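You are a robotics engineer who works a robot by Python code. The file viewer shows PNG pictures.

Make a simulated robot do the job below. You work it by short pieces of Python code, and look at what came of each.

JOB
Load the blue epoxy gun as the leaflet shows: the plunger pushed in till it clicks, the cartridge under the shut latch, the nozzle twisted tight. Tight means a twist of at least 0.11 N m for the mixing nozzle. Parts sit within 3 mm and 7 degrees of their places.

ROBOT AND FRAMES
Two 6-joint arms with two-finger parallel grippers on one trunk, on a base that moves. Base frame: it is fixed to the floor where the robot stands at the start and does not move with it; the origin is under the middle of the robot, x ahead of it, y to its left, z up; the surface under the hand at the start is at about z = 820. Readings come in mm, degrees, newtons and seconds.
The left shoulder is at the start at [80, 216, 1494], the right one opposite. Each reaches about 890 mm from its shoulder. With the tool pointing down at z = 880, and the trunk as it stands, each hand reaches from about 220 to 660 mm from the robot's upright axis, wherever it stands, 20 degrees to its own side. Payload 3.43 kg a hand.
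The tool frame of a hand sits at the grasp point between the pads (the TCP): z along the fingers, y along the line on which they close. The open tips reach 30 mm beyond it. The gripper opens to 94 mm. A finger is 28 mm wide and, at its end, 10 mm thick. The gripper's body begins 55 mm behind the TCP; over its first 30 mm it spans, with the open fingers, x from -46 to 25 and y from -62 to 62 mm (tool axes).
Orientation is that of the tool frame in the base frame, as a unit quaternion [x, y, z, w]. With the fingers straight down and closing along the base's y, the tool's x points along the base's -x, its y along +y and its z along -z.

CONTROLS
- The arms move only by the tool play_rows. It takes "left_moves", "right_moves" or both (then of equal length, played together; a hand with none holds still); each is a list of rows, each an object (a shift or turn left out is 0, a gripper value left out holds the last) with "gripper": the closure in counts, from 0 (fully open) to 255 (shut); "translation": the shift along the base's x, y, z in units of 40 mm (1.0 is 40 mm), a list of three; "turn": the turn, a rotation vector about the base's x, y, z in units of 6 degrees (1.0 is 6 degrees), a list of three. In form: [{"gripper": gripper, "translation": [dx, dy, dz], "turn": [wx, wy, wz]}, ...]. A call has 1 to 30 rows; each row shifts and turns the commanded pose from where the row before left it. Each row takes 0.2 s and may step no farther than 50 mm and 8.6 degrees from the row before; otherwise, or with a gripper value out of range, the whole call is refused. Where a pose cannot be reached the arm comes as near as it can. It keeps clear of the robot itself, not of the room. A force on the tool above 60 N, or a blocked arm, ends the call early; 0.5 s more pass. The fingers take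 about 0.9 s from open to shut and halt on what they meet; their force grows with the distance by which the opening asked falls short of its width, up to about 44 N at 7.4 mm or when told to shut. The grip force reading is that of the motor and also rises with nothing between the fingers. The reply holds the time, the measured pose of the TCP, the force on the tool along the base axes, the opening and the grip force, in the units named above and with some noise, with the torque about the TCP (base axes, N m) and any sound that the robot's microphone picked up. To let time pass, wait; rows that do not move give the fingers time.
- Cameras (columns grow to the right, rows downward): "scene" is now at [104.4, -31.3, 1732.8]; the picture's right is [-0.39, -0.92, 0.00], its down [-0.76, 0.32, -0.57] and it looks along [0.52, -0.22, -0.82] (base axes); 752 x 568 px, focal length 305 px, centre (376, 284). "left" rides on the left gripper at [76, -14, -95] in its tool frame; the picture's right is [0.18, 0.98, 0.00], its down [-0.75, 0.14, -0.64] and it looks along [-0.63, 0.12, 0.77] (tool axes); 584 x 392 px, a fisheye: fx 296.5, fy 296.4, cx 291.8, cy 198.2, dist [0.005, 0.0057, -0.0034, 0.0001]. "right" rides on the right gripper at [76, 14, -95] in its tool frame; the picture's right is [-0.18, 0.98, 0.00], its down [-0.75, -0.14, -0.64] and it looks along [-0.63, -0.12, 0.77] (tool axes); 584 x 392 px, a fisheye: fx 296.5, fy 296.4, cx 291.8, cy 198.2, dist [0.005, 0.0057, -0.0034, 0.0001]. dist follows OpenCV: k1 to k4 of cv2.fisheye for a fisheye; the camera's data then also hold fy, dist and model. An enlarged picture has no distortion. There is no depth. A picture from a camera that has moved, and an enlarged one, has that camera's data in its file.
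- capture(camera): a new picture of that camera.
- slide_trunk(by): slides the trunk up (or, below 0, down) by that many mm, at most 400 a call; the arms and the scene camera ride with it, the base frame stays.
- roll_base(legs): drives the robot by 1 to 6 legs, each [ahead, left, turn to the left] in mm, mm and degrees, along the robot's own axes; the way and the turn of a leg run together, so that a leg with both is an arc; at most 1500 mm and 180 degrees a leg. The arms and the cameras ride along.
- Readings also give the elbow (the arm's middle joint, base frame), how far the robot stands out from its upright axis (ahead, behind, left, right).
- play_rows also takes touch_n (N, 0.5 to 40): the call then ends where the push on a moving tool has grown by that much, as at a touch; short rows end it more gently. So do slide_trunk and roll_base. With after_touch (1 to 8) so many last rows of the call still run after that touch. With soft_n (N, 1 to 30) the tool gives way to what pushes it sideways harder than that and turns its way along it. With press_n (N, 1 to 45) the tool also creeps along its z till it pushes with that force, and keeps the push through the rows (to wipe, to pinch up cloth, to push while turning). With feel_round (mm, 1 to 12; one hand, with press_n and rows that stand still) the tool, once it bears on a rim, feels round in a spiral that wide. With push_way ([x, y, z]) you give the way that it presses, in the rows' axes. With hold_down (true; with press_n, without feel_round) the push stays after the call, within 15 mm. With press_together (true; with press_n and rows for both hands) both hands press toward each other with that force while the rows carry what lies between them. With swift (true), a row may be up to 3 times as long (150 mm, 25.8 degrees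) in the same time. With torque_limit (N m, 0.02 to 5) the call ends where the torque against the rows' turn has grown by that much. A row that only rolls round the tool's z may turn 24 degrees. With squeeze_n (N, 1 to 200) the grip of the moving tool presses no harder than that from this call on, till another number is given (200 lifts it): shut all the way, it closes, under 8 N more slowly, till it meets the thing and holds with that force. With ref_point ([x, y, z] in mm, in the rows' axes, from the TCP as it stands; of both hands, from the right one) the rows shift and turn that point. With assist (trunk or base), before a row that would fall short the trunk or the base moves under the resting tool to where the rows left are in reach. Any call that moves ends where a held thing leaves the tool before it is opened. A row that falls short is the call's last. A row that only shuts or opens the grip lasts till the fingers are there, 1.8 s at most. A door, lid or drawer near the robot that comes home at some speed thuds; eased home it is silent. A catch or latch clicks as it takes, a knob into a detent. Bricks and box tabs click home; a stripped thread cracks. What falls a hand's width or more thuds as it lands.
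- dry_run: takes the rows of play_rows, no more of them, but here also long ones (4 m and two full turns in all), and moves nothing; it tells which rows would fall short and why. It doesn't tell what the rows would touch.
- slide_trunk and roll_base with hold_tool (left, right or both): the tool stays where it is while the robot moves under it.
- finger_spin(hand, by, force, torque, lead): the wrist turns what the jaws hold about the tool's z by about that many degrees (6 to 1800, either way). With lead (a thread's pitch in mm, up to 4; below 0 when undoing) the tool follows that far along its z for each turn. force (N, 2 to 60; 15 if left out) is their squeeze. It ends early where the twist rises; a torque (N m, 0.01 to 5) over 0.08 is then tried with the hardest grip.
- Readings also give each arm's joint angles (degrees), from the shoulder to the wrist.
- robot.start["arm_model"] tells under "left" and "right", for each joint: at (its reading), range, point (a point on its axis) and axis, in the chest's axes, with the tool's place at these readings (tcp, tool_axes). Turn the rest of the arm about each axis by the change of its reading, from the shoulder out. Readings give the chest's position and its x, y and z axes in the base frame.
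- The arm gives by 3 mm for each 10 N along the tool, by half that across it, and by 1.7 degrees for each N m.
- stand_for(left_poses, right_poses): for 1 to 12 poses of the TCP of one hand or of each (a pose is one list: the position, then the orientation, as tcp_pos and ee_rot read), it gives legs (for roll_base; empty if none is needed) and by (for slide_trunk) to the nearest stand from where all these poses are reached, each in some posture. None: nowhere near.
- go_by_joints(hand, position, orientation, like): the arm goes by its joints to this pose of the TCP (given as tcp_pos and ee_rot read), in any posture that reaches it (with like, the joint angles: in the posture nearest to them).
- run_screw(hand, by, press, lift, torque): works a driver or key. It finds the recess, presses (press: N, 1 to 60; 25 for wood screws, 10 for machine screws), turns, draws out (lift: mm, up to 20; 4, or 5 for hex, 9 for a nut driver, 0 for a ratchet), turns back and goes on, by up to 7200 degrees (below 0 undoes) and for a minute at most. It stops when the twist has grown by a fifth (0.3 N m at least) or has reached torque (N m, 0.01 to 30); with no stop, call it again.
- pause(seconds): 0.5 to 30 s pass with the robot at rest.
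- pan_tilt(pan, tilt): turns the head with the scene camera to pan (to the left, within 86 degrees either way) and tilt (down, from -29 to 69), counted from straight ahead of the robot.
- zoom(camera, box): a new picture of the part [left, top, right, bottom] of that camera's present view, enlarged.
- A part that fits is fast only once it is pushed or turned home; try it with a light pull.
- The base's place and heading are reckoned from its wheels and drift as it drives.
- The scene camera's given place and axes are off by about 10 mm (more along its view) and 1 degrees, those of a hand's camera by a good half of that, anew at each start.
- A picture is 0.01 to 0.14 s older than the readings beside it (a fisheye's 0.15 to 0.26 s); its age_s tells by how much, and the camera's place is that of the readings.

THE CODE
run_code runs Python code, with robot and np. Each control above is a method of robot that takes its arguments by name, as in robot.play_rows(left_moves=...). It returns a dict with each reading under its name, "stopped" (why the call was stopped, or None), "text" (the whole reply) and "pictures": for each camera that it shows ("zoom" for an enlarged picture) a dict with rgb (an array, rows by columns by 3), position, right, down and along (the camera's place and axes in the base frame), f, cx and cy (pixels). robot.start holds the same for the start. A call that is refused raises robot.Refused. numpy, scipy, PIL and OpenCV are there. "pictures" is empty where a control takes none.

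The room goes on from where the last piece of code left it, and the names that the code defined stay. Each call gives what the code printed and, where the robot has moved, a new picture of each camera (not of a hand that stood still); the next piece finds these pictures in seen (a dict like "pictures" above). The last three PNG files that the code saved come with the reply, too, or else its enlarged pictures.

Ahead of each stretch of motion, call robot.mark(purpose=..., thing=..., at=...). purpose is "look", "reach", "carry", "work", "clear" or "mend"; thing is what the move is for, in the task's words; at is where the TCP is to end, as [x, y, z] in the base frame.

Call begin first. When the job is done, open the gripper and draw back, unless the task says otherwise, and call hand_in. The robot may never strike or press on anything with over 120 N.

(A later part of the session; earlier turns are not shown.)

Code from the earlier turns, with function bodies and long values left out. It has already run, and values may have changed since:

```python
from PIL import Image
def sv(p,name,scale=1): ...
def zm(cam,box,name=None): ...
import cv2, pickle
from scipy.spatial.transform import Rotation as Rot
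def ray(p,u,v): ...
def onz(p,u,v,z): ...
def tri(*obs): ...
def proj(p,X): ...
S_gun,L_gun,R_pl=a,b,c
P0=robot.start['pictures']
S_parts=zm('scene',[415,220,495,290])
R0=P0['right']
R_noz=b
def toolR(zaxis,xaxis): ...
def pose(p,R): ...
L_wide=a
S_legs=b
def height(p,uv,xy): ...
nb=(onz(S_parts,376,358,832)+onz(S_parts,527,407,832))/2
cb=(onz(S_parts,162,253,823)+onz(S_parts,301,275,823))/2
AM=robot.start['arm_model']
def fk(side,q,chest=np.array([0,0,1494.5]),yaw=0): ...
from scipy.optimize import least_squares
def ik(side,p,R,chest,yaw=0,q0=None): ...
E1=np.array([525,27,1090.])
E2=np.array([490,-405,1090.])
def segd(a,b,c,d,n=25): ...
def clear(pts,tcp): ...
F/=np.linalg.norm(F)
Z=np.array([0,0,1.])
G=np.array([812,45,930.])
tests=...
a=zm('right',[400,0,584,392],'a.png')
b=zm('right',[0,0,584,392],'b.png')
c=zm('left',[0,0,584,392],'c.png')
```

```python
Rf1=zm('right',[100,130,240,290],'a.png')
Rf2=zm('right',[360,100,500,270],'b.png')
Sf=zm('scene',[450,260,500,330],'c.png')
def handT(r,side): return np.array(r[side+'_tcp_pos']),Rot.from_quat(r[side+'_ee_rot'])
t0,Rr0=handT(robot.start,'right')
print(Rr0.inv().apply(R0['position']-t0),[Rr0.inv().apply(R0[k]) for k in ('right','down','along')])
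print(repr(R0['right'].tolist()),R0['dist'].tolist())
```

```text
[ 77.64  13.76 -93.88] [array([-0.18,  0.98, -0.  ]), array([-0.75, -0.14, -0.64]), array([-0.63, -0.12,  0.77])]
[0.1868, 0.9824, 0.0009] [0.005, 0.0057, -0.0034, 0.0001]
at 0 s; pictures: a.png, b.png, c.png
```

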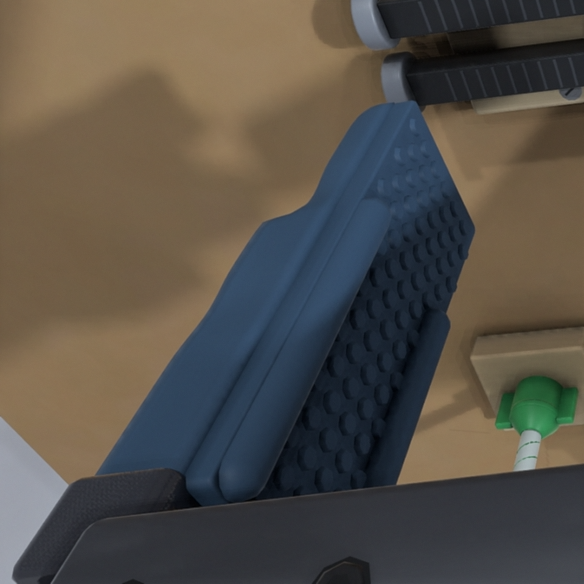

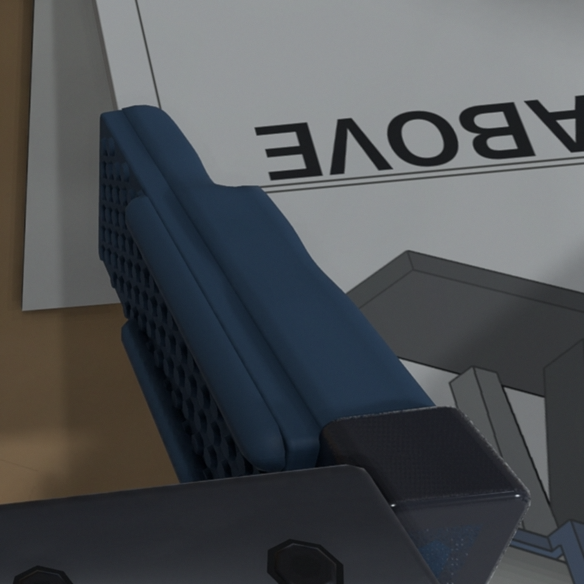

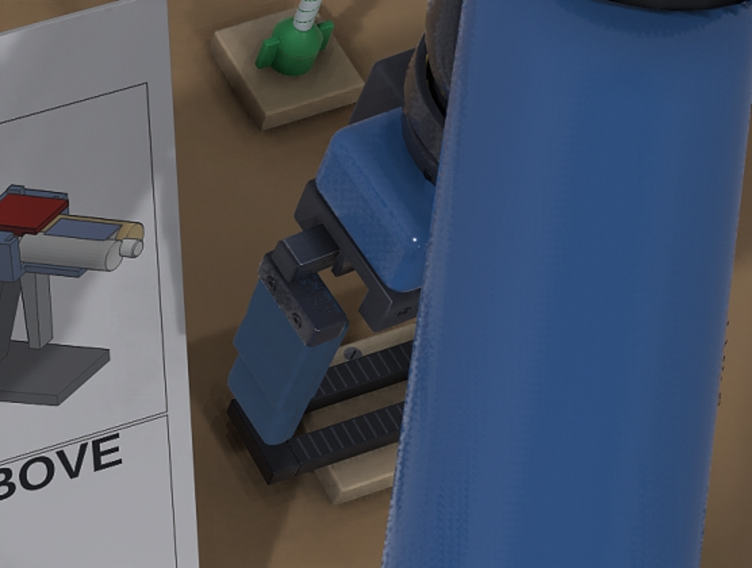

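```python
from scipy.spatial.transform import Slerp
from scipy.interpolate import CubicSpline, PchipInterpolator
ST=dict(robot.start)
def upd(r,show=True):
    for k,v in r.items():
        if k not in('pictures','text'): ST[k]=v
    if show: print(r['text'])
    return r
def cur(side='right'): return np.array(ST[side+'_tcp_pos'],float),Rot.from_quat(ST[side+'_ee_rot'])
def cnt(w): return float(np.clip(255*(1-w/94.),0,255))
def path(wps,side='right',step=35,astep=6.5,grip=None,gwin=(0,1),start=None,n=None,ease=True):
    p0,R0_=cur(side) if start is None else start
    P=np.array([p0]+[w[0] for w in wps],float);Rs=Rot.concatenate([R0_]+[w[1] for w in wps])
    seg=[max(np.linalg.norm(P[i+1]-P[i])/step,np.degrees((Rs[i+1]*Rs[i].inv()).magnitude())/astep,1e-3) for i in range(len(P)-1)]
    s=np.r_[0,np.cumsum(seg)];L=s[-1]
    sp=PchipInterpolator(s,P) if len(P)>2 else (lambda t:P[0]+np.outer(t/L,P[1]-P[0]))
    sl=Slerp(s,Rs)
    N=n or max(1,int(np.ceil(L+(2 if ease and L>1 else 0))))
    w=np.ones(N)
    if ease and N>=4: w[0]=w[-1]=.35;w[1]=w[-2]=.75
    t=np.r_[0,np.cumsum(w)]/w.sum()*L;t[-1]=L
    pp=sp(t);rr=sl(t);rows=[]
    for i in range(N):
        row={'translation':[float(v) for v in (pp[i+1]-pp[i])/40],'turn':[float(v) for v in np.degrees((rr[i+1]*rr[i].inv()).as_rotvec())/6]}
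        if grip is not None:
            u=np.clip(((i+1)/N-gwin[0])/(gwin[1]-gwin[0]),0,1);row['gripper']=float(cnt(grip[0]+(grip[1]-grip[0])*u))
        rows.append(row)
    path.last=(pp,rr)
    return rows
def chest(): return np.array(ST['chest position'],float),ST['robot x, y, heading'][2]
def check(side='right',ch=None):
    pp,rr=path.last;q=ST[side+'_joint angles'];c,y=ch or chest()
    for i in range(len(pp)):
        q,e,pts=ik(side,pp[i],rr[i],c,y,q)
        print(i,pp[i].round(0),'e%.0f'%e,'clr%.0f'%clear(pts,pp[i]),q.round(0),'elb',pts[3].round(0))
def slant(f,phi):
    f=np.array(f,float);f/=np.linalg.norm(f);a=np.radians(phi)
    return toolR(-Z*np.cos(a)-f*np.sin(a),Z*np.sin(a)-f*np.cos(a))
E1=np.array([525,27,1085.]);E2=np.array([490,-405,1085.])
fp=np.array([-0.085,-1,0]);Rp=slant(fp,35)
corner=np.array([433,-535,848.])
tg=corner-Rp.apply([-14,0,30]);pre=tg-Rp.apply([0,0,75])
print(tg,pre)
rows=path([(pre,Rp)],grip=(94,62),gwin=(.2,.9));check()
print(robot.dry_run(right_moves=rows)['text'])
for fin,pts in ((Rf1,[((14,-47,30),(413,101)),((-14,-47,30),(475,232))]),(Rf2,[((14,47,30),(101,113)),((-14,47,30),(99,258))])):
    for X,uv in pts: print(proj(fin,t0+Rr0.apply(X)),uv,fin['f'])
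```

```text
[ 432.51 -540.72  880.6 ] [ 428.87 -583.58  942.04]
0 [ 399. -450. 1000.] e0 clr63 [  36.    7.    0.  101.   -0. -108.  -36.] elb [ 146. -265. 1140.]
1 [ 399. -452.  999.] e0 clr65 [  36.    8.    0.  100.    0. -109.  -34.] elb [ 149. -268. 1141.]
2 [ 401. -459.  996.] e0 clr69 [  37.   10.    0.   97.    1. -109.  -31.] elb [ 156. -275. 1144.]
3 [ 403. -467.  993.] e0 clr74 [  38.   12.    0.   94.    1. -110.  -26.] elb [ 166. -285. 1148.]
4 [ 405. -475.  989.] e0 clr81 [  39.   14.    0.   90.    2. -111.  -21.] elb [ 175. -295. 1152.]
5 [ 406. -483.  986.] e0 clr88 [  41.   16.    0.   86.    3. -111.  -16.] elb [ 183. -306. 1157.]
6 [ 408. -492.  982.] e0 clr95 [  42.   18.    0.   82.    4. -111.  -12.] elb [ 191. -316. 1163.]
7 [ 410. -500.  978.] e0 clr102 [  43.   21.    0.   77.    6. -111.   -7.] elb [ 198. -328. 1169.]
8 [ 412. -508.  975.] e0 clr110 [  44.   23.    0.   73.    7. -111.   -2.] elb [ 206. -340. 1176.]
9 [ 414. -517.  971.] e0 clr118 [  45.   26.    0.   68.    8. -110.    3.] elb [ 212. -352. 1184.]
10 [ 416. -525.  968.] e0 clr127 [  47.   28.    0.   62.   10. -109.    7.] elb [ 219. -364. 1193.]
11 [ 418. -533.  964.] e0 clr135 [  48.   31.    0.   57.   11. -108.   12.] elb [ 225. -378. 1203.]
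12 [ 419. -541.  960.] e0 clr143 [  49.   34.    0.   50.   13. -106.   16.] elb [ 231. -392. 1214.]
13 [ 421. -550.  957.] e0 clr152 [  50.   37.    0.   43.   15. -104.   20.] elb [ 238. -407. 1228.]
14 [ 423. -558.  953.] e0 clr160 [  51.   41.    0.   34.   16. -100.   24.] elb [ 245. -425. 1247.]
15 [ 425. -566.  950.] e0 clr169 [ 52.  49.   0.  18.  18. -93.  26.] elb [ 260. -453. 1285.]
16 [ 427. -574.  946.] e7 clr178 [ 54.  51.   0.  12.  19. -89.  30.] elb [ 260. -463. 1297.]
17 [ 428. -581.  943.] e13 clr184 [ 54.  51.   0.  12.  21. -89.  33.] elb [ 256. -465. 1296.]
18 [ 429. -584.  942.] e15 clr188 [ 55.  51.   0.  12.  21. -89.  35.] elb [ 255. -466. 1296.]
right hand would fall short: row 16, 17, 18 (row 16: the arm is stretched; short by 9.0 mm and 5.0 degrees; the last pose is in reach with the trunk moved by -50.0 mm; with assist the robot looks for a place from which the rows are in reach)
[418.23 103.61] (413, 101) 900.9
[481.03 238.38] (475, 232) 900.9
[109.94 116.15] (101, 113) 818.0
[105.86 258.73] (99, 258) 818.0
at 0 s; pictures: scene
```

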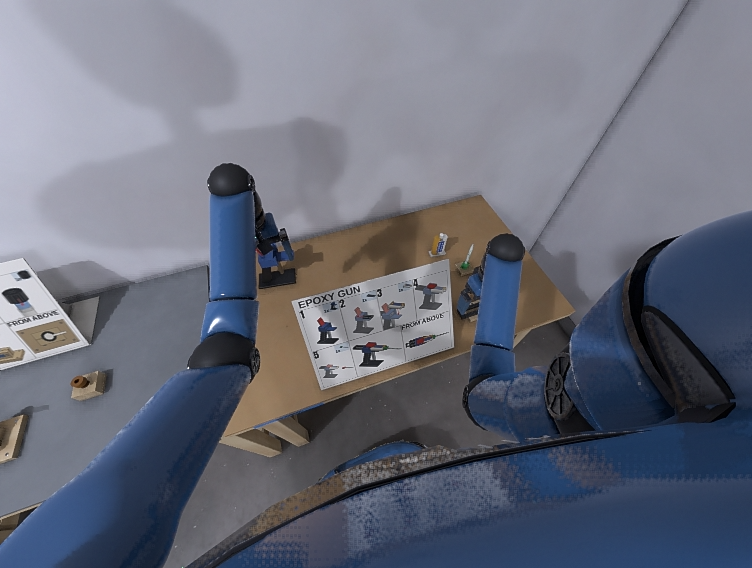

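```python
fc=np.array([-0.08,-1,0.]);fc/=np.linalg.norm(fc); nc=np.cross(Z,fc)*-1  # label normal (toward robot)
def cartR(th,n=nc):
    a=np.radians(th);return toolR(-n*np.cos(a)-Z*np.sin(a),n*np.sin(a)-Z*np.cos(a))
def cartR2(th,n=nc):
    a=np.radians(th);return toolR(-n*np.cos(a)-Z*np.sin(a),-n*np.sin(a)+Z*np.cos(a))
print(nc)
tests={'plpick':(tg,Rp,[50,40,0,40,20,-90,30]),
 'plg':(G+F*85+Z*25,slant(F,35),[-10,50,0,40,0,-80,60]),
 'push':(G+Z*25+F*10,slant(F,0),[-10,50,0,40,0,-80,60]),
 'cpick':(np.array([690,-520,895.]),cartR(70),[30,50,0,40,0,-80,0]),
 'cart':(G+F*70,slant(F,70),[-10,50,0,40,40,-80,60]),
 'npick':(np.array([602,-569,915.]),toolR(-Z,[-1,0,0]),[30,50,0,40,0,-80,0]),
 'noz':(G+F*172,slant(F,90),[-10,50,0,40,60,-80,60])}
import time;t_=time.time()
def fastclear(side,p,R,sh):
    w=p-R.apply([0,0,205]);d=w-sh;D=np.linalg.norm(d)
    l1,l2=364.,320.
    if D>676:return -1
    h=d.copy();h[2]=0;hn=np.linalg.norm(h);h/=hn
    el=np.arctan2(d[2],hn)-np.arccos((l1*l1+D*D-l2*l2)/(2*l1*D))
    e=sh+l1*(h*np.cos(el)+Z*np.sin(el))
    fa=(w-e)/l2
    if np.degrees(np.arccos(fa@R.apply([0,0,1])))>112:return -2
    return clear(np.array([sh,sh,sh,e,(e+w)/2,w]),p)
for sx in (280,320,360,400):
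  for sy in (-200,-280,-360,-440,-520):
    out=[]
    for k,(p,R,q0) in tests.items():
        best=max((fastclear('right',p,R,np.array([sx,sy,z])),z) for z in range(1505,1200,-20))
        out.append(f'{k}:{best[0]:.0f}@{best[1]}')
    print(sx,sy,' '.join(out))
print(time.time()-t_)
```

```text
[-1.    0.08 -0.  ]
280 -200 plpick:157@1505 plg:90@1505 push:181@1505 cpick:50@1505 cart:53@1465 npick:79@1505 noz:19@1325
280 -280 plpick:152@1505 plg:100@1505 push:141@1425 cpick:42@1505 cart:61@1465 npick:75@1505 noz:20@1405
280 -360 plpick:157@1505 plg:123@1505 push:85@1285 cpick:56@1505 cart:55@1445 npick:92@1505 noz:19@1405
280 -440 plpick:157@1505 plg:147@1485 push:-1@1505 cpick:84@1505 cart:36@1405 npick:120@1505 noz:19@1265
280 -520 plpick:157@1505 plg:118@1405 push:-1@1505 cpick:124@1225 cart:42@1365 npick:152@1505 noz:66@1205
320 -200 plpick:140@1505 plg:74@1505 push:137@1505 cpick:45@1505 cart:78@1505 npick:68@1505 noz:28@1445
320 -280 plpick:135@1505 plg:81@1505 push:164@1485 cpick:35@1505 cart:86@1505 npick:64@1505 noz:21@1385
320 -360 plpick:142@1505 plg:98@1505 push:150@1405 cpick:49@1505 cart:79@1485 npick:81@1505 noz:21@1385
320 -440 plpick:157@1505 plg:133@1505 push:-1@1505 cpick:80@1505 cart:58@1445 npick:112@1505 noz:32@1445
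320 -520 plpick:157@1505 plg:150@1465 push:-1@1505 cpick:124@1245 cart:58@1405 npick:149@1505 noz:77@1205
360 -200 plpick:123@1505 plg:63@1505 push:110@1505 cpick:43@1505 cart:53@1505 npick:61@1505 noz:31@1465
360 -280 plpick:115@1505 plg:68@1505 push:150@1505 cpick:32@1505 cart:59@1505 npick:54@1505 noz:50@1485
360 -360 plpick:120@1505 plg:82@1505 push:175@1465 cpick:41@1505 cart:79@1505 npick:70@1505 noz:52@1485
360 -440 plpick:136@1505 plg:109@1505 push:128@1325 cpick:76@1505 cart:88@1485 npick:104@1505 noz:36@1465
360 -520 plpick:157@1505 plg:164@1505 push:-1@1505 cpick:125@1245 cart:86@1445 npick:146@1505 noz:86@1205
400 -200 plpick:107@1505 plg:56@1505 push:92@1505 cpick:42@1505 cart:41@1505 npick:59@1505 noz:81@1505
400 -280 plpick:93@1505 plg:60@1505 push:125@1505 cpick:33@1505 cart:46@1505 npick:49@1505 noz:60@1505
400 -360 plpick:94@1505 plg:70@1505 push:187@1505 cpick:36@1505 cart:62@1505 npick:59@1505 noz:62@1505
400 -440 plpick:103@1505 plg:93@1505 push:166@1405 cpick:70@1505 cart:95@1505 npick:94@1505 noz:85@1505
400 -520 plpick:124@1505 plg:137@1505 push:-1@1505 cpick:125@1245 cart:89@1465 npick:143@1505 noz:98@1205
5.455080032348633
at 0 s; pictures: none, as the robot has not moved
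```

```python
VIEWS={}
robot.mark(purpose='reach',thing='plunger',at=[float(v) for v in tg])
p1=np.array([430,-575,1040.])
rows=path([(np.array([408,-520,1020.]),Slerp([0,1],Rot.concatenate([cur()[1],Rp]))(0.4)),(p1,Rp)],grip=(94,62),gwin=(.2,.9));check()
d=robot.dry_run(right_moves=rows);print(d['text'])
if 'short' not in d['text']:
    r=upd(robot.play_rows(right_moves=rows))
    VIEWS['r1']=r['pictures'].get('right')
    print(r['pictures'].keys())
```

```text
0 [ 399. -450. 1000.] e0 clr63 [  36.    7.    0.  101.   -0. -108.  -36.] elb [ 146. -265. 1140.]
1 [ 399. -454. 1002.] e0 clr67 [  36.    8.    0.  100.    0. -109.  -35.] elb [ 150. -269. 1141.]
2 [ 400. -464. 1004.] e0 clr76 [  38.   10.    0.   98.    1. -111.  -31.] elb [ 159. -278. 1145.]
3 [ 401. -476. 1007.] e0 clr87 [  39.   13.    0.   95.    1. -113.  -27.] elb [ 170. -291. 1150.]
4 [ 403. -488. 1011.] e0 clr97 [  41.   16.    0.   92.    2. -114.  -23.] elb [ 180. -303. 1156.]
5 [ 404. -498. 1014.] e2 clr106 [  42.   18.    0.   88.    3. -115.  -18.] elb [ 188. -315. 1161.]
6 [ 406. -508. 1016.] e7 clr115 [  43.   20.    0.   85.    4. -115.  -13.] elb [ 195. -326. 1167.]
7 [ 407. -517. 1019.] e11 clr123 [  45.   22.    0.   81.    6. -115.   -8.] elb [ 202. -338. 1174.]
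8 [ 409. -525. 1022.] e14 clr130 [  46.   25.    0.   77.    7. -115.   -3.] elb [ 208. -349. 1181.]
9 [ 411. -532. 1024.] e16 clr137 [  47.   27.    0.   73.    9. -115.    2.] elb [ 214. -361. 1189.]
10 [ 413. -539. 1026.] e17 clr143 [  48.   30.    0.   69.   10. -115.    7.] elb [ 221. -373. 1198.]
11 [ 415. -546. 1029.] e17 clr150 [  49.   32.    0.   64.   12. -115.   13.] elb [ 226. -386. 1208.]
12 [ 417. -552. 1031.] e16 clr156 [  50.   35.    0.   60.   14. -115.   18.] elb [ 232. -398. 1218.]
13 [ 419. -558. 1033.] e14 clr161 [  51.   37.    0.   56.   16. -115.   23.] elb [ 235. -409. 1228.]
14 [ 422. -563. 1035.] e11 clr166 [  52.   39.    0.   52.   18. -115.   28.] elb [ 238. -418. 1236.]
15 [ 424. -568. 1037.] e8 clr171 [  53.   40.    0.   50.   20. -115.   34.] elb [ 238. -426. 1242.]
16 [ 427. -572. 1038.] e5 clr174 [  53.   41.    0.   48.   22. -115.   39.] elb [ 238. -431. 1247.]
17 [ 429. -574. 1039.] e2 clr176 [  54.   42.    0.   47.   24. -115.   44.] elb [ 237. -434. 1249.]
18 [ 430. -575. 1040.] e1 clr176 [  54.   42.    0.   47.   24. -115.   46.] elb [ 236. -435. 1249.]
right hand would fall short: row 6, 7, 8, 9, 10, 11, 12, 14 (row 6: joint 5 at its end (1 is at the shoulder); short by 11.0 mm and 6.0 degrees; another posture of the arm reaches the last pose; with assist the robot looks for a place from which the rows are in reach)
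at 0 s; pictures: scene
```

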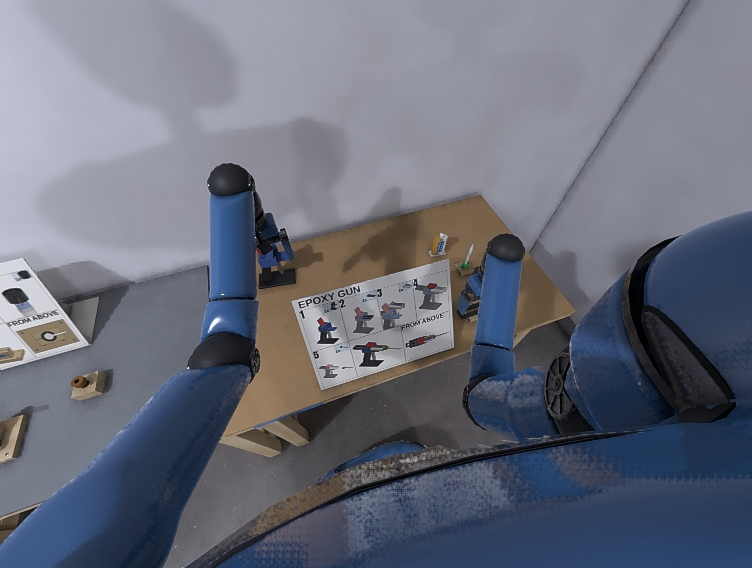

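```python
p1=np.array([428,-565,1008.])
rows=path([(np.array([408,-505,994.]),Slerp([0,1],Rot.concatenate([cur()[1],Rp]))(0.5)),(p1,Rp)],grip=(94,62),gwin=(.2,.9));check()
print(ik('right',tg,Rp,np.array([0,0,1494.5-85]),0,[50,40,0,40,20,-90,30])[:2])
d=robot.dry_run(right_moves=rows);print(d['text'])
if 'short' not in d['text']:
    r=upd(robot.play_rows(right_moves=rows))
    print(r['pictures'].keys())
```

```text
0 [ 399. -450. 1000.] e0 clr63 [  36.    7.    0.  101.   -0. -108.  -36.] elb [ 146. -265. 1140.]
1 [ 399. -452. 1000.] e0 clr65 [  36.    8.    0.  100.    0. -109.  -34.] elb [ 149. -268. 1141.]
2 [ 399. -457.  998.] e0 clr68 [  37.    9.    0.   98.    1. -110.  -31.] elb [ 155. -274. 1143.]
3 [ 400. -463.  997.] e0 clr73 [  38.   11.    0.   95.    1. -111.  -26.] elb [ 163. -283. 1147.]
4 [ 401. -470.  996.] e0 clr79 [  39.   13.    0.   92.    2. -112.  -21.] elb [ 171. -292. 1150.]
5 [ 402. -477.  995.] e0 clr84 [  40.   15.    0.   89.    3. -113.  -16.] elb [ 179. -301. 1155.]
6 [ 404. -484.  995.] e0 clr90 [  41.   17.    0.   86.    5. -114.  -11.] elb [ 186. -311. 1160.]
7 [ 405. -491.  994.] e0 clr97 [  43.   19.    0.   82.    6. -115.   -6.] elb [ 193. -321. 1165.]
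8 [ 406. -498.  994.] e2 clr103 [  44.   21.    0.   79.    7. -115.   -1.] elb [ 199. -331. 1170.]
9 [ 408. -505.  994.] e3 clr110 [  45.   23.    0.   75.    9. -115.    4.] elb [ 204. -341. 1176.]
10 [ 410. -512.  994.] e3 clr117 [  46.   25.    0.   72.   11. -115.    9.] elb [ 209. -352. 1183.]
11 [ 412. -519.  995.] e2 clr124 [  47.   27.    0.   68.   12. -115.   14.] elb [ 214. -363. 1190.]
12 [ 414. -527.  996.] e1 clr131 [  48.   30.    0.   64.   14. -115.   19.] elb [ 219. -374. 1198.]
13 [ 416. -534.  998.] e0 clr137 [  49.   32.    0.   60.   16. -115.   24.] elb [ 223. -385. 1205.]
14 [ 419. -541. 1000.] e0 clr144 [  51.   34.    0.   57.   18. -114.   29.] elb [ 226. -396. 1214.]
15 [ 422. -549. 1002.] e0 clr150 [  52.   36.    0.   53.   20. -113.   34.] elb [ 229. -407. 1223.]
16 [ 425. -557. 1005.] e0 clr157 [  53.   38.    0.   49.   22. -112.   39.] elb [ 232. -418. 1232.]
17 [ 427. -562. 1007.] e0 clr163 [  53.   40.    0.   45.   23. -111.   42.] elb [ 233. -426. 1240.]
18 [ 428. -565. 1008.] e0 clr165 [  54.   40.    0.   44.   24. -111.   44.] elb [ 234. -429. 1243.]
(array([  52.22,   39.04,    0.  ,   38.78,   23.58, -103.88,   43.  ]), np.float64(1.804835578932971e-13))
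right hand would fall short: row 9 (row 9: joint 5 at its end (1 is at the shoulder); short by 7.0 mm and 6.0 degrees; another posture of the arm reaches the last pose; with assist the robot looks for a place from which the rows are in reach)
at 0 s; pictures: scene
```

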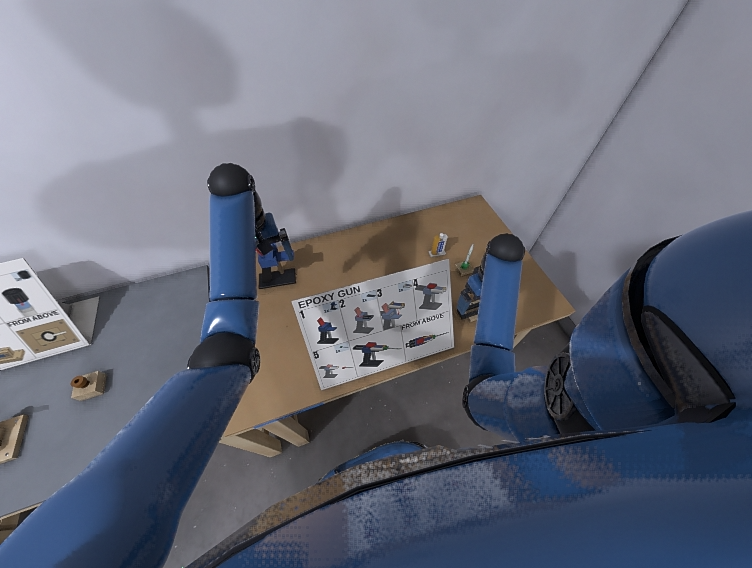

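```python
p1=np.array([428,-568,980.])
rows=path([(np.array([408,-505,980.]),Slerp([0,1],Rot.concatenate([cur()[1],Rp]))(0.5)),(p1,Rp)],grip=(94,62),gwin=(.2,.9))
print(ik('right',tg,Rp,np.array([0,0,1494.5-55]),0,[50,40,0,40,20,-90,30])[:2])
d=robot.dry_run(right_moves=rows);print(d['text'])
if 'short' not in d['text']:
    r=upd(robot.play_rows(right_moves=rows))
    print(r['pictures'].keys())
```

```text
(array([ 52.22,  46.12,   0.  ,  19.07,  22.87, -92.27,  37.98]), np.float64(3.2759434703706046e-13))
every row is in reach
t: 4.0
left_tcp_pos: [635.6, 44.4, 1154.8]
left_ee_rot: [0.001, 1.0, 0.001, 0.0]
left_ft_force: [0.3, -0.1, -0.6]
left_wrist_torque: [0.03, 0.02, -0.02]
left_opening: 94.0
left_grasp_force: 0.1
left_joint angles: [-17.1, 44.0, 0.0, 71.1, 0.0, -115.1, 17.1]
left_elbow: [344.5, 135.3, 1259.5]
right_tcp_pos: [428.5, -566.7, 979.9]
right_ee_rot: [0.704, 0.643, 0.223, -0.204]
right_ft_force: [-0.1, 0.2, 0.4]
right_wrist_torque: [-0.03, -0.03, 0.0]
right_opening: 61.9
right_grasp_force: 0.1
right_joint angles: [54.4, 43.5, 0.0, 33.3, 22.7, -103.8, 40.8]
right_elbow: [243.7, -439.5, 1255.3]
right joints allow a turn about the tool's z of: [130.0, -210.0]
trunk travel left (down, up): [-826.0, 14.0]
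robot x, y, heading: [0.1, -0.6, -0.2]
stands out: [686.0, 332.0, 307.0, 750.0]
chest position: [0.3, -0.8, 1494.5]
chest axes: [[1.0, 0.0, -0.0003], [0.0, 1.0, 0.0003], [0.0003, -0.0003, 1.0]]
head pan, tilt: [-22.8, 55.4]
dict_keys([])
at 4 s; pictures: scene, right
```

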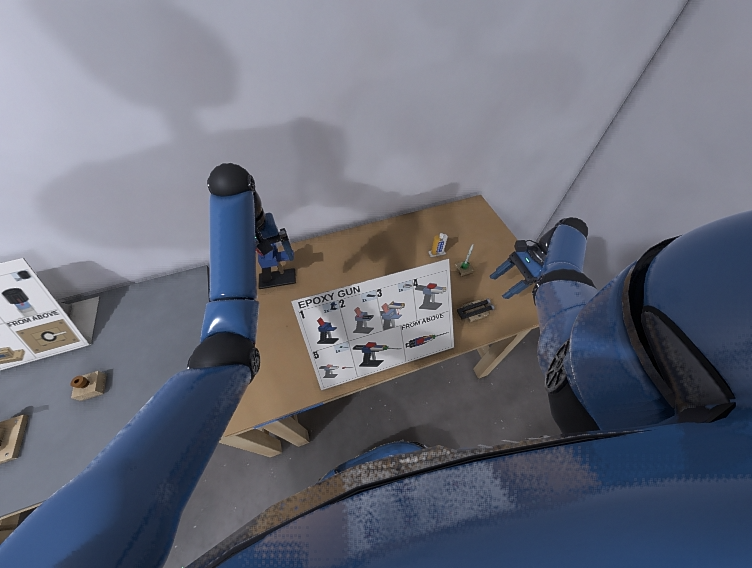

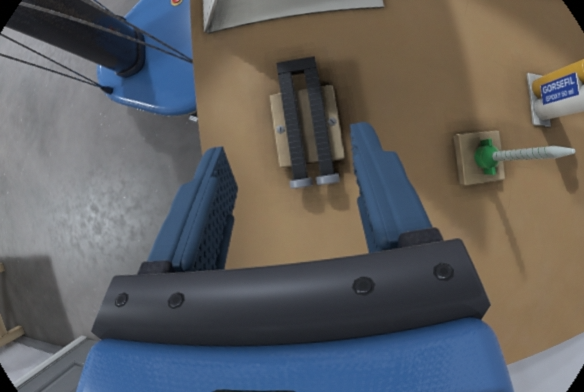

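```python
def zv(cam,box,key,name=None):
    p=zm(cam,box,name); VIEWS[key]=p
    if cam!='scene': p['hand']=cur(cam)
    return p
zv('right',[240,50,380,195],'r1_pl','a.png')
zv('right',[440,50,584,200],'r1_cn','b.png')
zv('right',[0,0,260,200],'r1_col','c.png')
p=VIEWS['r1_pl'];t,R=p['hand'];print(R.inv().apply(p['position']-t),[R.inv().apply(p[k]) for k in ('right','down','along')])
```

```text
[ 75.31  13.09 -95.2 ] [array([-0.18,  0.98,  0.  ]), array([-0.75, -0.14, -0.64]), array([-0.63, -0.12,  0.77])]
at 4 s; pictures: a.png, b.png, c.png
```

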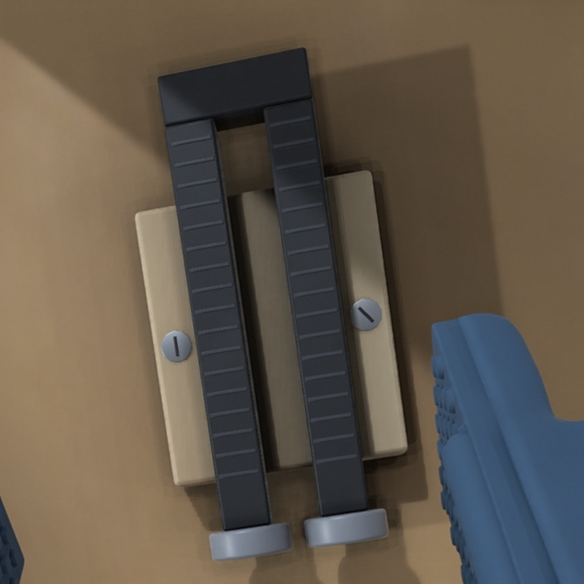

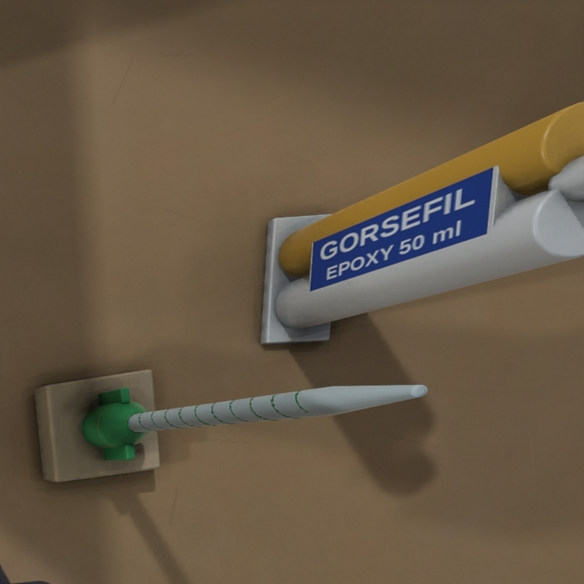

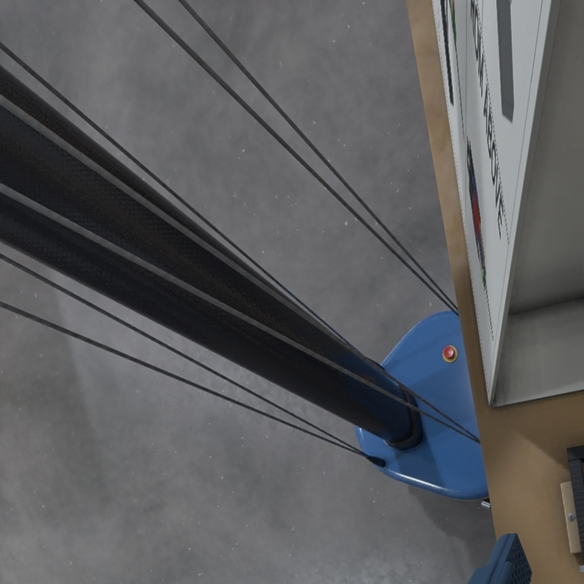

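```python
zv('scene',[450,285,505,330],'s1_pl','a.png')
zv('right',[445,115,584,200],'r1_n','b.png')
zv('right',[520,55,584,135],'r1_c','c.png')
```

```text
at 4 s; pictures: a.png, b.png, c.png
```

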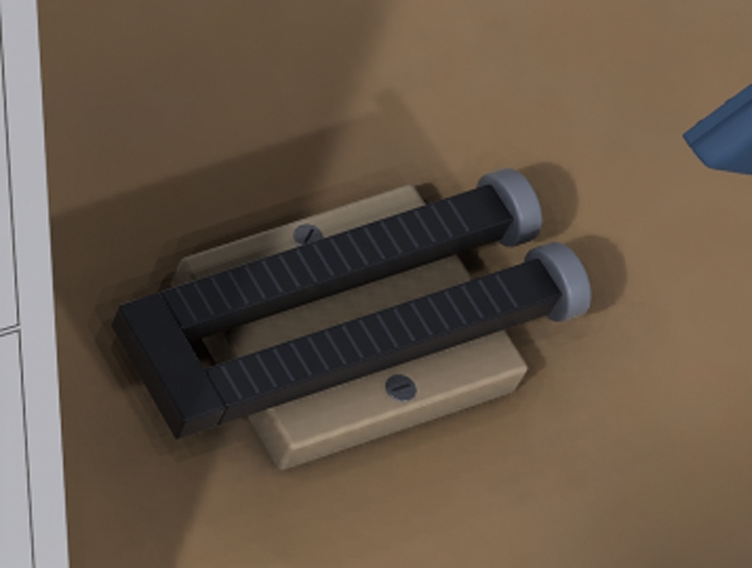

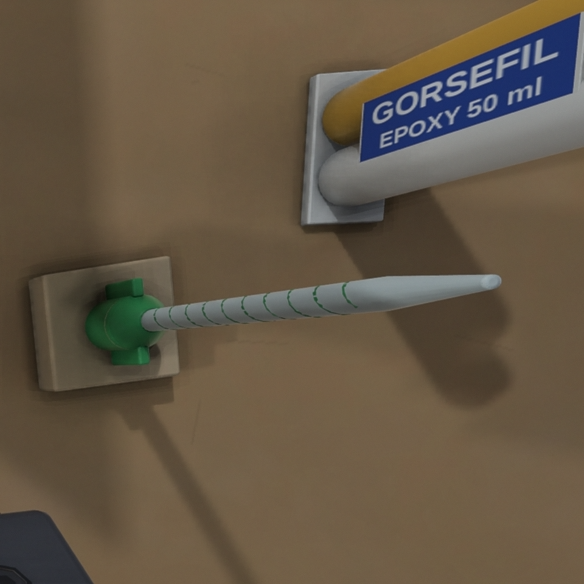

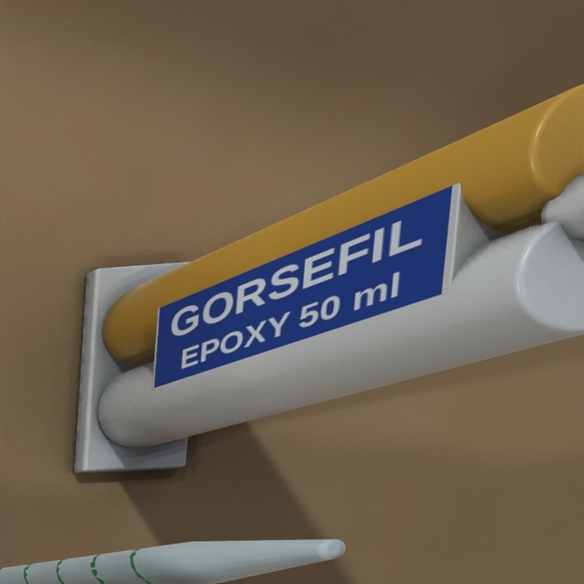

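```python
VIEWS.update(r0_pl=R_pl,r0_n=R_noz,s0_p=S_parts,r0_f1=Rf1,r0_f2=Rf2,s0_g=S_gun,l0_g=L_gun)
for k in('r0_pl','r0_n','r0_f1','r0_f2'):VIEWS[k]['hand']=handT(robot.start,'right')
VIEWS['l0_g']['hand']=handT(robot.start,'left')
OBS=[]
def ob(view,**pts):
    for k,uv in pts.items(): OBS.append((view,k,np.array(uv,float)))
ob('r0_pl',sn=(284,228),sf=(324,378),cnr=(503,236),cfr=(517,351),cni=(461,241),cfi=(477,356),bnm=(162,223),bnp=(404,192),bfm=(226,402),bfp=(438,377))
ob('r1_pl',sn=(176,346),sf=(366,314),cnr=(159,77),cfr=(304,48),cni=(166,126),cfi=(311,97),bnp=(137,213),bfp=(371,171),bnm=(176,485),bfm=(406,452))
ob('s1_pl',sf=(307,236),sn=(400,387),cfr=(117,308),cnr=(181,423),cni=(224,410),cfi=(163,293),bfp=(180,260),bfm=(414,185),bnm=(526,369),bnp=(289,448))
ob('r0_n',nnm=(156,211),nnp=(377,187),nfp=(425,338))
ob('r1_n',nnp=(43,275),nfp=(168,257),nfm=(178,373),nnm=(55,390),ntip=(491,281))
ob('s0_p',nfp=(376,358),nnp=(427,437),nnm=(527,407),ntip=(524,196),knp=(179,292),knm=(301,272))
ob('r1_c',knp=(92,270),knm=(82,470))
FING=[('r0_f1',(14,-47,30),(413,101)),('r0_f1',(-14,-47,30),(475,232)),('r0_f2',(14,47,30),(101,113)),('r0_f2',(-14,47,30),(99,258)),('r1_pl',(14,31,30),(432,324))]
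CAL={'r':np.zeros(6),'l':np.zeros(6),'s':np.zeros(6)};DV={}
def corr(p,c,dv=None):
    M=np.c_[p['right'],p['down'],p['along']]
    U,_,Vt=np.linalg.svd(M);M=U@Vt
    pos=np.array(p['position'])+M@c[:3];M=M@Rot.from_rotvec(np.radians(c[3:])).as_matrix()
    if dv is not None: pos=pos+dv[:3];M=Rot.from_rotvec(np.radians(dv[3:])).as_matrix()@M
    q={k:v for k,v in p.items()};q.update(position=pos,right=M[:,0],down=M[:,1],along=M[:,2]);return q
def V(key): return corr(VIEWS[key],CAL[key[0]],DV.get(key.split('_')[0]))
PTS={}
def BA(verbose=True,obs=None,extra=None):
    obs=obs or OBS
    names=sorted({k for _,k,_ in obs if sum(1 for o in obs if o[1]==k)>1})
    st=sorted({v.split('_')[0] for v,_,_ in obs})
    X0=[tri(*[(V(v),*uv) for v,kk,uv in obs if kk==k])[0] for k in names]
    x0=np.r_[CAL['r'],CAL['l'],CAL['s'],np.zeros(6*len(st)),np.ravel(X0)]
    def un(x):
        return {'r':x[:6],'l':x[6:12],'s':x[12:18]},{s:x[18+6*i:24+6*i] for i,s in enumerate(st)},{k:x[18+6*len(st)+3*i:][:3] for i,k in enumerate(names)}
    def res(x):
        c,dv,P=un(x);cams={v:corr(VIEWS[v],c[v[0]],dv[v.split('_')[0]]) for v in {o[0] for o in obs}}
        r=[(proj(cams[v],P[k])-uv)/2 for v,k,uv in obs if k in P]
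        for v,X,uv in FING:
            t,R=VIEWS[v]['hand'];r.append((proj(corr(VIEWS[v],c[v[0]]),t+R.apply(X))-uv)/5)
        r+=[c['r']/[3,3,4,.4,.4,.4],c['l']/[3,3,4,.4,.4,.4],c['s']/[7,7,12,.8,.8,.8]]
        r+=[dv[s]/([.5,.5,.5,.08,.08,.08]) for s in st]
        if extra: r.append(extra(P))
        return np.concatenate(r)
    s=least_squares(res,x0,loss='soft_l1');c,dv,P=un(s.x);CAL.update(c);DV.update(dv);PTS.update(P)
    if verbose:
        print('cal',CAL);print('dv',dv)
        for k in names: print(k,P[k],[round(float(np.linalg.norm(proj(V(v),P[k])-uv)),1) for v,kk,uv in obs if kk==k])
BA()
```

```text
cal {'r': array([ 2.18,  1.38, -0.95,  0.47, -0.24, -0.84]), 'l': array([ 0.,  0.,  0.,  0.,  0., -0.]), 's': array([-6.29, -4.15, -5.72, -1.3 , -0.74,  0.11])}
dv {'r0': array([ 0.01, -0.1 ,  0.05, -0.01,  0.02, -0.66]), 'r1': array([-0.03,  0.08, -0.07, -0.  , -0.04,  0.83]), 's0': array([-0.02,  0.  , -0.  ,  0.  ,  0.02,  0.  ]), 's1': array([ 0.04,  0.02,  0.02,  0.  , -0.02,  0.  ])}
bfm [ 464.64 -552.03  826.53] [2.9, 1.4, 0.2]
bfp [ 469.6  -481.48  825.47] [1.3, 0.5, 0.9]
bnm [ 404.9  -547.78  827.06] [0.4, 0.9, 0.5]
bnp [ 409.48 -477.56  826.7 ] [1.1, 0.4, 0.8]
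cfi [ 457.55 -465.42  839.11] [1.7, 2.6, 1.1]
cfr [ 458.8  -453.05  837.32] [2.2, 0.7, 0.6]
cni [ 422.08 -462.77  837.7 ] [1.5, 2.0, 1.1]
cnr [ 423.06 -450.79  837.36] [2.5, 1.2, 0.5]
knm [ 698.09 -551.87  811.16] [0.5, 0.2]
knp [ 708.52 -491.67  811.86] [2.6, 0.8]
nfp [ 634.07 -552.35  823.96] [1.7, 3.7, 3.4]
nnm [ 580.95 -598.82  825.14] [1.3, 3.5, 0.4]
nnp [ 585.02 -549.66  822.61] [0.6, 1.0, 1.5]
ntip [ 609.08 -577.97  951.34] [0.5, 1.9]
sf [ 461.56 -516.26  827.88] [1.0, 0.9, 1.4]
sn [ 412.55 -513.22  828.71] [0.7, 0.2, 0.9]
at 4 s; pictures: none, as the robot has not moved
```

```python
np.set_printoptions(precision=4)
for k in ('r0_pl','r1_pl'):
    p=VIEWS[k];t,R=p['hand'];print(k,R.inv().apply(p['position']-t),[R.inv().apply(p[kk]) for kk in ('right','down','along')],p['f'],p['cx'],p['cy'])
print(ST['right_ee_rot'],ST['right_tcp_pos'],ST['right_joint angles'])
print(fk('right',ST['right_joint angles'],*chest())[:2],cur()[1].as_matrix())
np.set_printoptions(precision=2)
for v in ('r0_pl','r1_pl','s1_pl'):
    d={k:onz(VIEWS[v],*uv,830) for vv,k,uv in OBS if vv==v}
    ang=lambda a,b:np.degrees(np.arctan2(*(d[a]-d[b])[[1,0]]))
    print(v,[round(ang(*q),1) for q in (('bfm','bnm'),('bfp','bnp'),('sf','sn'),('cfr','cnr'),('bfp','bfm'),('bnp','bnm'))],d['sn'],d['sf'],np.linalg.norm(d['bnp']-d['bnm']),np.linalg.norm(d['bnp']-d['bfp']))
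```

```text
r0_pl [ 77.6403  13.757  -93.8833] [array([-0.1848,  0.9828, -0.0025]), array([-0.755 , -0.1437, -0.64  ]), array([-0.6292, -0.1164,  0.7685])] 954.1 486.6 541.8
r1_pl [ 75.3136  13.0928 -95.2041] [array([-0.1831,  0.9831,  0.002 ]), array([-0.7542, -0.1391, -0.6418]), array([-0.6306, -0.1189,  0.7669])] 1055.9 216.3 595.1
[0.704, 0.643, 0.223, -0.204] [428.5, -566.7, 979.9] [54.4, 43.5, 0.0, 33.3, 22.7, -103.8, 40.8]
(array([ 424.3308, -569.5299,  981.2827]), array([[ 0.0753,  0.9958,  0.0527],
       [ 0.8144, -0.0919,  0.573 ],
       [ 0.5754, -0.0002, -0.8178]])) [[ 0.074   0.9959  0.0516]
 [ 0.814  -0.0902  0.5738]
 [ 0.5761 -0.0005 -0.8174]]
r0_pl [np.float64(-3.2), np.float64(-3.4), np.float64(-3.7), np.float64(-3.4), np.float64(86.8), np.float64(86.4)] [ 413.61 -511.12  830.  ] [ 462.28 -514.24  830.  ] 69.26009397125732 58.68591409409683
r1_pl [np.float64(-5.8), np.float64(-5.6), np.float64(-5.3), np.float64(-5.3), np.float64(84.2), np.float64(84.3)] [ 412.95 -514.05  830.  ] [ 461.15 -518.54  830.  ] 69.16232085354513 59.11811522787043
s1_pl [np.float64(-4.9), np.float64(-4.0), np.float64(-3.5), np.float64(-4.4), np.float64(86.5), np.float64(86.5)] [ 424.14 -542.26  830.  ] [ 473.45 -545.26  830.  ] 71.27396426931683 60.44036129349892
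at 4 s; pictures: none, as the robot has not moved
```

```python
def projN(p,X):
    d=np.asarray(X,float)-p['position']
    x,y,z=d@p['right'],d@p['down'],d@p['along']
    if 'fish' in str(p.get('model','')):
        r=np.hypot(x,y)+1e-12;th=np.arctan2(r,z);k=p['dist']
        td=th*(1+k[0]*th**2+k[1]*th**4+k[2]*th**6+k[3]*th**8)
        return np.stack([p['cx']+p['f']*td*x/r,p['cy']+p['fy']*td*y/r],-1)
    return np.stack([p['cx']+p['f']*x/z,p['cy']+p['f']*y/z],-1)
def ortho(p,o,ex,ey,w,h,s):
    u,v=np.meshgrid(np.arange(int(w*s))/s,np.arange(int(h*s))/s)
    X=np.array(o,float)+u[...,None]*np.array(ex,float)+v[...,None]*np.array(ey,float)
    m=projN(p,X).astype(np.float32)
    return cv2.remap(p['rgb'].astype(np.uint8),m[...,0],m[...,1],cv2.INTER_CUBIC)
R1=robot.capture(camera='right')['pictures']['right']
ims=[ortho(p,(500,-430,830),(0,-1,0),(-1,0,0),160,130,3) for p in (R0,VIEWS['r0_pl'],R1,VIEWS['r1_pl'])]
Image.fromarray(np.vstack([np.hstack(ims[:2]),np.hstack(ims[2:])])).save('a.png')
ims=[ortho(p,(750,-300,820),(0,-1,0),(-1,0,0),560,480,1) for p in (R0,R1)]
Image.fromarray(np.hstack(ims)).save('b.png')
print(R1['position'],VIEWS['r1_pl']['position'],R1['right'],VIEWS['r1_pl']['right'])
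```

```text
[ 442.2 -561.2 1101.1] [ 442.2 -561.2 1101.1] [ 0.97 -0.24 -0.11] [ 0.97 -0.24 -0.11]
at 4 s; pictures: a.png, b.png
```

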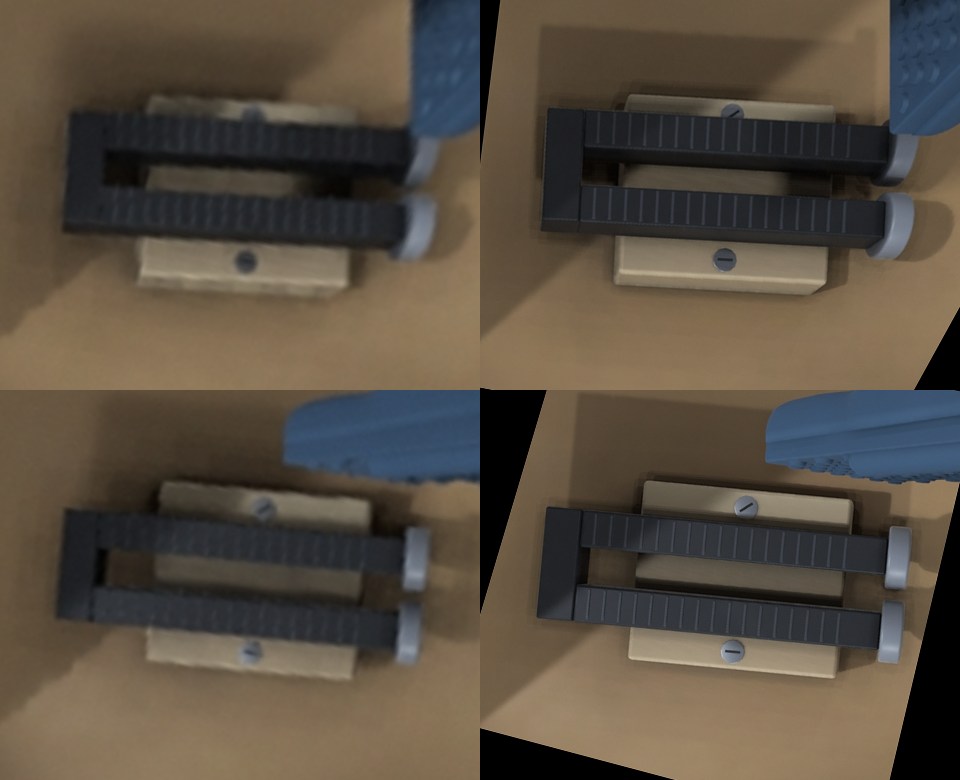

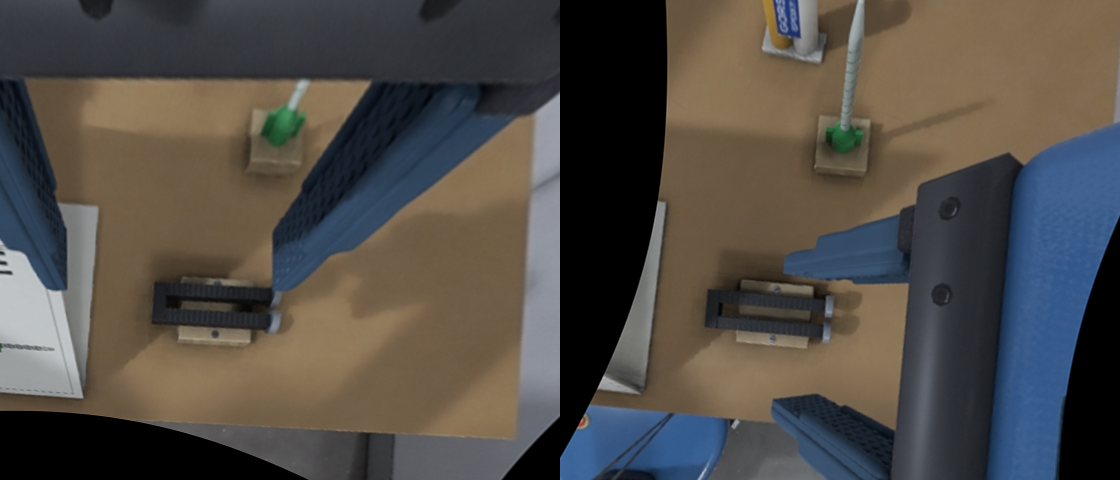

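```python
def BA(verbose=True,obs=None,extra=None,sc=(4,4,5,.6,.6,.6),sv_=(.6,.6,.6,.1,.1,.1),sf=5,svd={}):
    obs=obs or OBS
    names=sorted({k for _,k,_ in obs if sum(1 for o in obs if o[1]==k)>1})
    st=sorted({v.split('_')[0] for v,_,_ in obs})
    X0=[tri(*[(V(v),*uv) for v,kk,uv in obs if kk==k])[0] for k in names]
    x0=np.r_[CAL['r'],CAL['l'],CAL['s'],np.zeros(6*len(st)),np.ravel(X0)]
    vs={o[0] for o in obs}
    def un(x):
        return {'r':x[:6],'l':x[6:12],'s':x[12:18]},{s:x[18+6*i:24+6*i] for i,s in enumerate(st)},{k:x[18+6*len(st)+3*i:][:3] for i,k in enumerate(names)}
    def res(x):
        c,dv,P=un(x);cams={v:corr(VIEWS[v],c[v[0]],dv[v.split('_')[0]]) for v in vs}
        r=[(proj(cams[v],P[k])-uv)/1.5 for v,k,uv in obs if k in P]
        for v,X,uv in FING:
            t,R=VIEWS[v]['hand'];r.append((proj(corr(VIEWS[v],c[v[0]]),t+R.apply(X))-uv)/sf)
        r+=[c['r']/sc,c['l']/sc,c['s']/[7,7,12,.8,.8,.8]]
        r+=[dv[s]/np.array(svd.get(s,sv_)) for s in st]
        if extra: r.append(extra(P))
        return np.concatenate(r)
    s=least_squares(res,x0);c,dv,P=un(s.x);CAL.update(c);DV.update(dv);PTS.update(P)
    print('cost',s.cost,'cal',CAL);print('dv',dv)
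    if verbose:
        for k in names: print(k,P[k],[round(float(np.linalg.norm(proj(V(v),P[k])-uv)),1) for v,kk,uv in obs if kk==k])
        print('fing',[(proj(corr(VIEWS[v],c[v[0]]),VIEWS[v]['hand'][0]+VIEWS[v]['hand'][1].apply(X))-uv).round(0) for v,X,uv in FING])
BA(sc=(10,10,10,3,3,3),sf=30)
BA(sv_=(2,2,2,.7,.7,.7))
```

```text
cost 44.75672382469824 cal {'r': array([ 8.27,  8.59,  1.28,  2.15, -1.53, -3.74]), 'l': array([-0.,  0., -0.,  0., -0.,  0.]), 's': array([-2.87, -4.38, 10.25, -2.05, -0.64, -2.17])}
dv {'r0': array([ 0.11,  0.2 ,  0.05,  0.07,  0.05, -0.29]), 'r1': array([-0.16, -0.2 , -0.05, -0.08, -0.1 ,  0.28]), 's0': array([-0.08,  0.  ,  0.  ,  0.01,  0.07, -0.01]), 's1': array([ 0.13, -0.  , -0.  , -0.01, -0.04,  0.04])}
bfm [ 462.6  -550.63  835.63] [2.5, 1.8, 0.3]
bfp [ 465.01 -481.58  833.22] [2.2, 1.1, 1.2]
bnm [ 404.7  -548.84  836.69] [1.4, 0.5, 1.3]
bnp [ 406.46 -479.79  835.5 ] [0.9, 0.4, 0.8]
cfi [ 453.17 -466.18  846.12] [2.2, 2.1, 1.1]
cfr [ 453.78 -454.01  844.53] [2.8, 1.2, 1.0]
cni [ 418.45 -464.78  845.64] [0.7, 1.1, 1.0]
cnr [ 418.88 -453.01  845.4 ] [2.0, 0.9, 0.9]
knm [ 686.53 -542.    816.97] [2.0, 0.9]
knp [ 695.81 -483.19  817.87] [0.5, 0.2]
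nfp [ 626.19 -545.65  828.21] [1.3, 1.5, 2.2]
nnm [ 574.33 -591.22  834.75] [2.4, 4.6, 0.5]
nnp [ 578.01 -544.26  829.23] [0.6, 0.3, 1.5]
ntip [ 610.65 -575.23  945.88] [0.6, 1.7]
sf [ 458.53 -515.97  836.01] [0.9, 1.2, 1.5]
sn [ 410.91 -514.75  837.51] [0.1, 0.1, 0.2]
fing [array([ -8., -38.]), array([-13., -26.]), array([-3., -5.]), array([-7., -1.]), array([  0., -38.])]
cost 23.893442573198975 cal {'r': array([ 1.46,  0.66, -1.6 ,  0.25,  0.02, -0.62]), 'l': array([-0., -0.,  0.,  0.,  0.,  0.]), 's': array([-2.94,  1.82, -3.44, -0.63, -0.57,  0.09])}
dv {'r0': array([ 1.37, -0.05,  0.97, -0.36,  0.06, -0.91]), 'r1': array([-1.3 , -0.24, -0.97, -0.06, -0.49,  1.21]), 's0': array([-0.04,  0.15, -0.12,  0.16,  0.28,  0.29]), 's1': array([-0.03,  0.14,  0.12,  0.39,  0.01, -0.1 ])}
bfm [ 465.82 -553.22  827.86] [1.8, 0.6, 0.9]
bfp [ 470.74 -482.96  826.93] [1.3, 0.3, 0.8]
bnm [ 406.31 -549.21  827.27] [0.6, 0.1, 0.5]
bnp [ 410.98 -479.07  827.02] [1.8, 0.7, 1.0]
cfi [ 458.69 -466.93  840.36] [0.8, 1.4, 1.0]
cfr [ 459.91 -454.69  838.56] [1.1, 0.7, 1.1]
cni [ 423.44 -464.3   838.32] [0.5, 0.9, 0.9]
cnr [ 424.41 -452.43  837.96] [1.0, 0.4, 0.7]
knm [ 697.09 -552.2   816.73] [0.3, 0.1]
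knp [ 707.56 -492.55  816.87] [1.7, 0.8]
nfp [ 633.89 -553.82  827.44] [1.1, 1.3, 3.5]
nnm [ 581.56 -600.44  827.66] [0.5, 0.6, 0.8]
nnp [ 584.98 -550.93  826.04] [0.8, 0.9, 1.6]
ntip [ 607.29 -577.61  954.89] [0.0, 0.1]
sf [ 462.72 -517.59  829.25] [1.3, 0.6, 1.2]
sn [ 413.98 -514.66  829.13] [0.9, 0.0, 0.8]
fing [array([1., 1.]), array([0., 4.]), array([-2.,  9.]), array([-4.,  4.]), array([  4., -15.])]
at 4 s; pictures: none, as the robot has not moved
```

```python
def brief(r,side='right'):
    upd(r,False)
    keys=['stopped','t',side+'_tcp_pos',side+'_ee_rot',side+'_ft_force',side+'_wrist_torque',side+'_opening',side+'_grasp_force',side+'_joint angles','chest position']
    print({k.replace(side+'_',''):r.get(k) for k in keys})
    known=('t:','left_','right_','trunk travel','robot x','stands out','chest ','head pan','right joints','left joints')
    for l in r['text'].split('\n'):
        if not l.startswith(known): print('>>',l)
    for k in r:
        if k not in robot.start and k not in('pictures',): print('key',k,r[k])
    return r
r=brief(robot.slide_trunk(by=-60))
zv('right',[225,10,395,200],'r2_pl','a.png')
zv('right',[470,100,584,210],'r2_n','b.png')
zv('left',[190,100,370,290],'l2_g','c.png')
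```

```text
{'stopped': None, 't': 5.2, 'tcp_pos': [426.5, -567.0, 921.2], 'ee_rot': [0.703, 0.644, 0.223, -0.203], 'ft_force': [-0.7, 0.8, 0.0], 'wrist_torque': [-0.01, 0.0, 0.02], 'opening': 61.9, 'grasp_force': 0.0, 'joint angles': [54.3, 43.5, 0.0, 33.2, 22.7, -103.7, 40.7], 'chest position': [1.3, -1.0, 1434.4]}
at 5 s; pictures: scene, right, left, a.png, b.png, c.png
```

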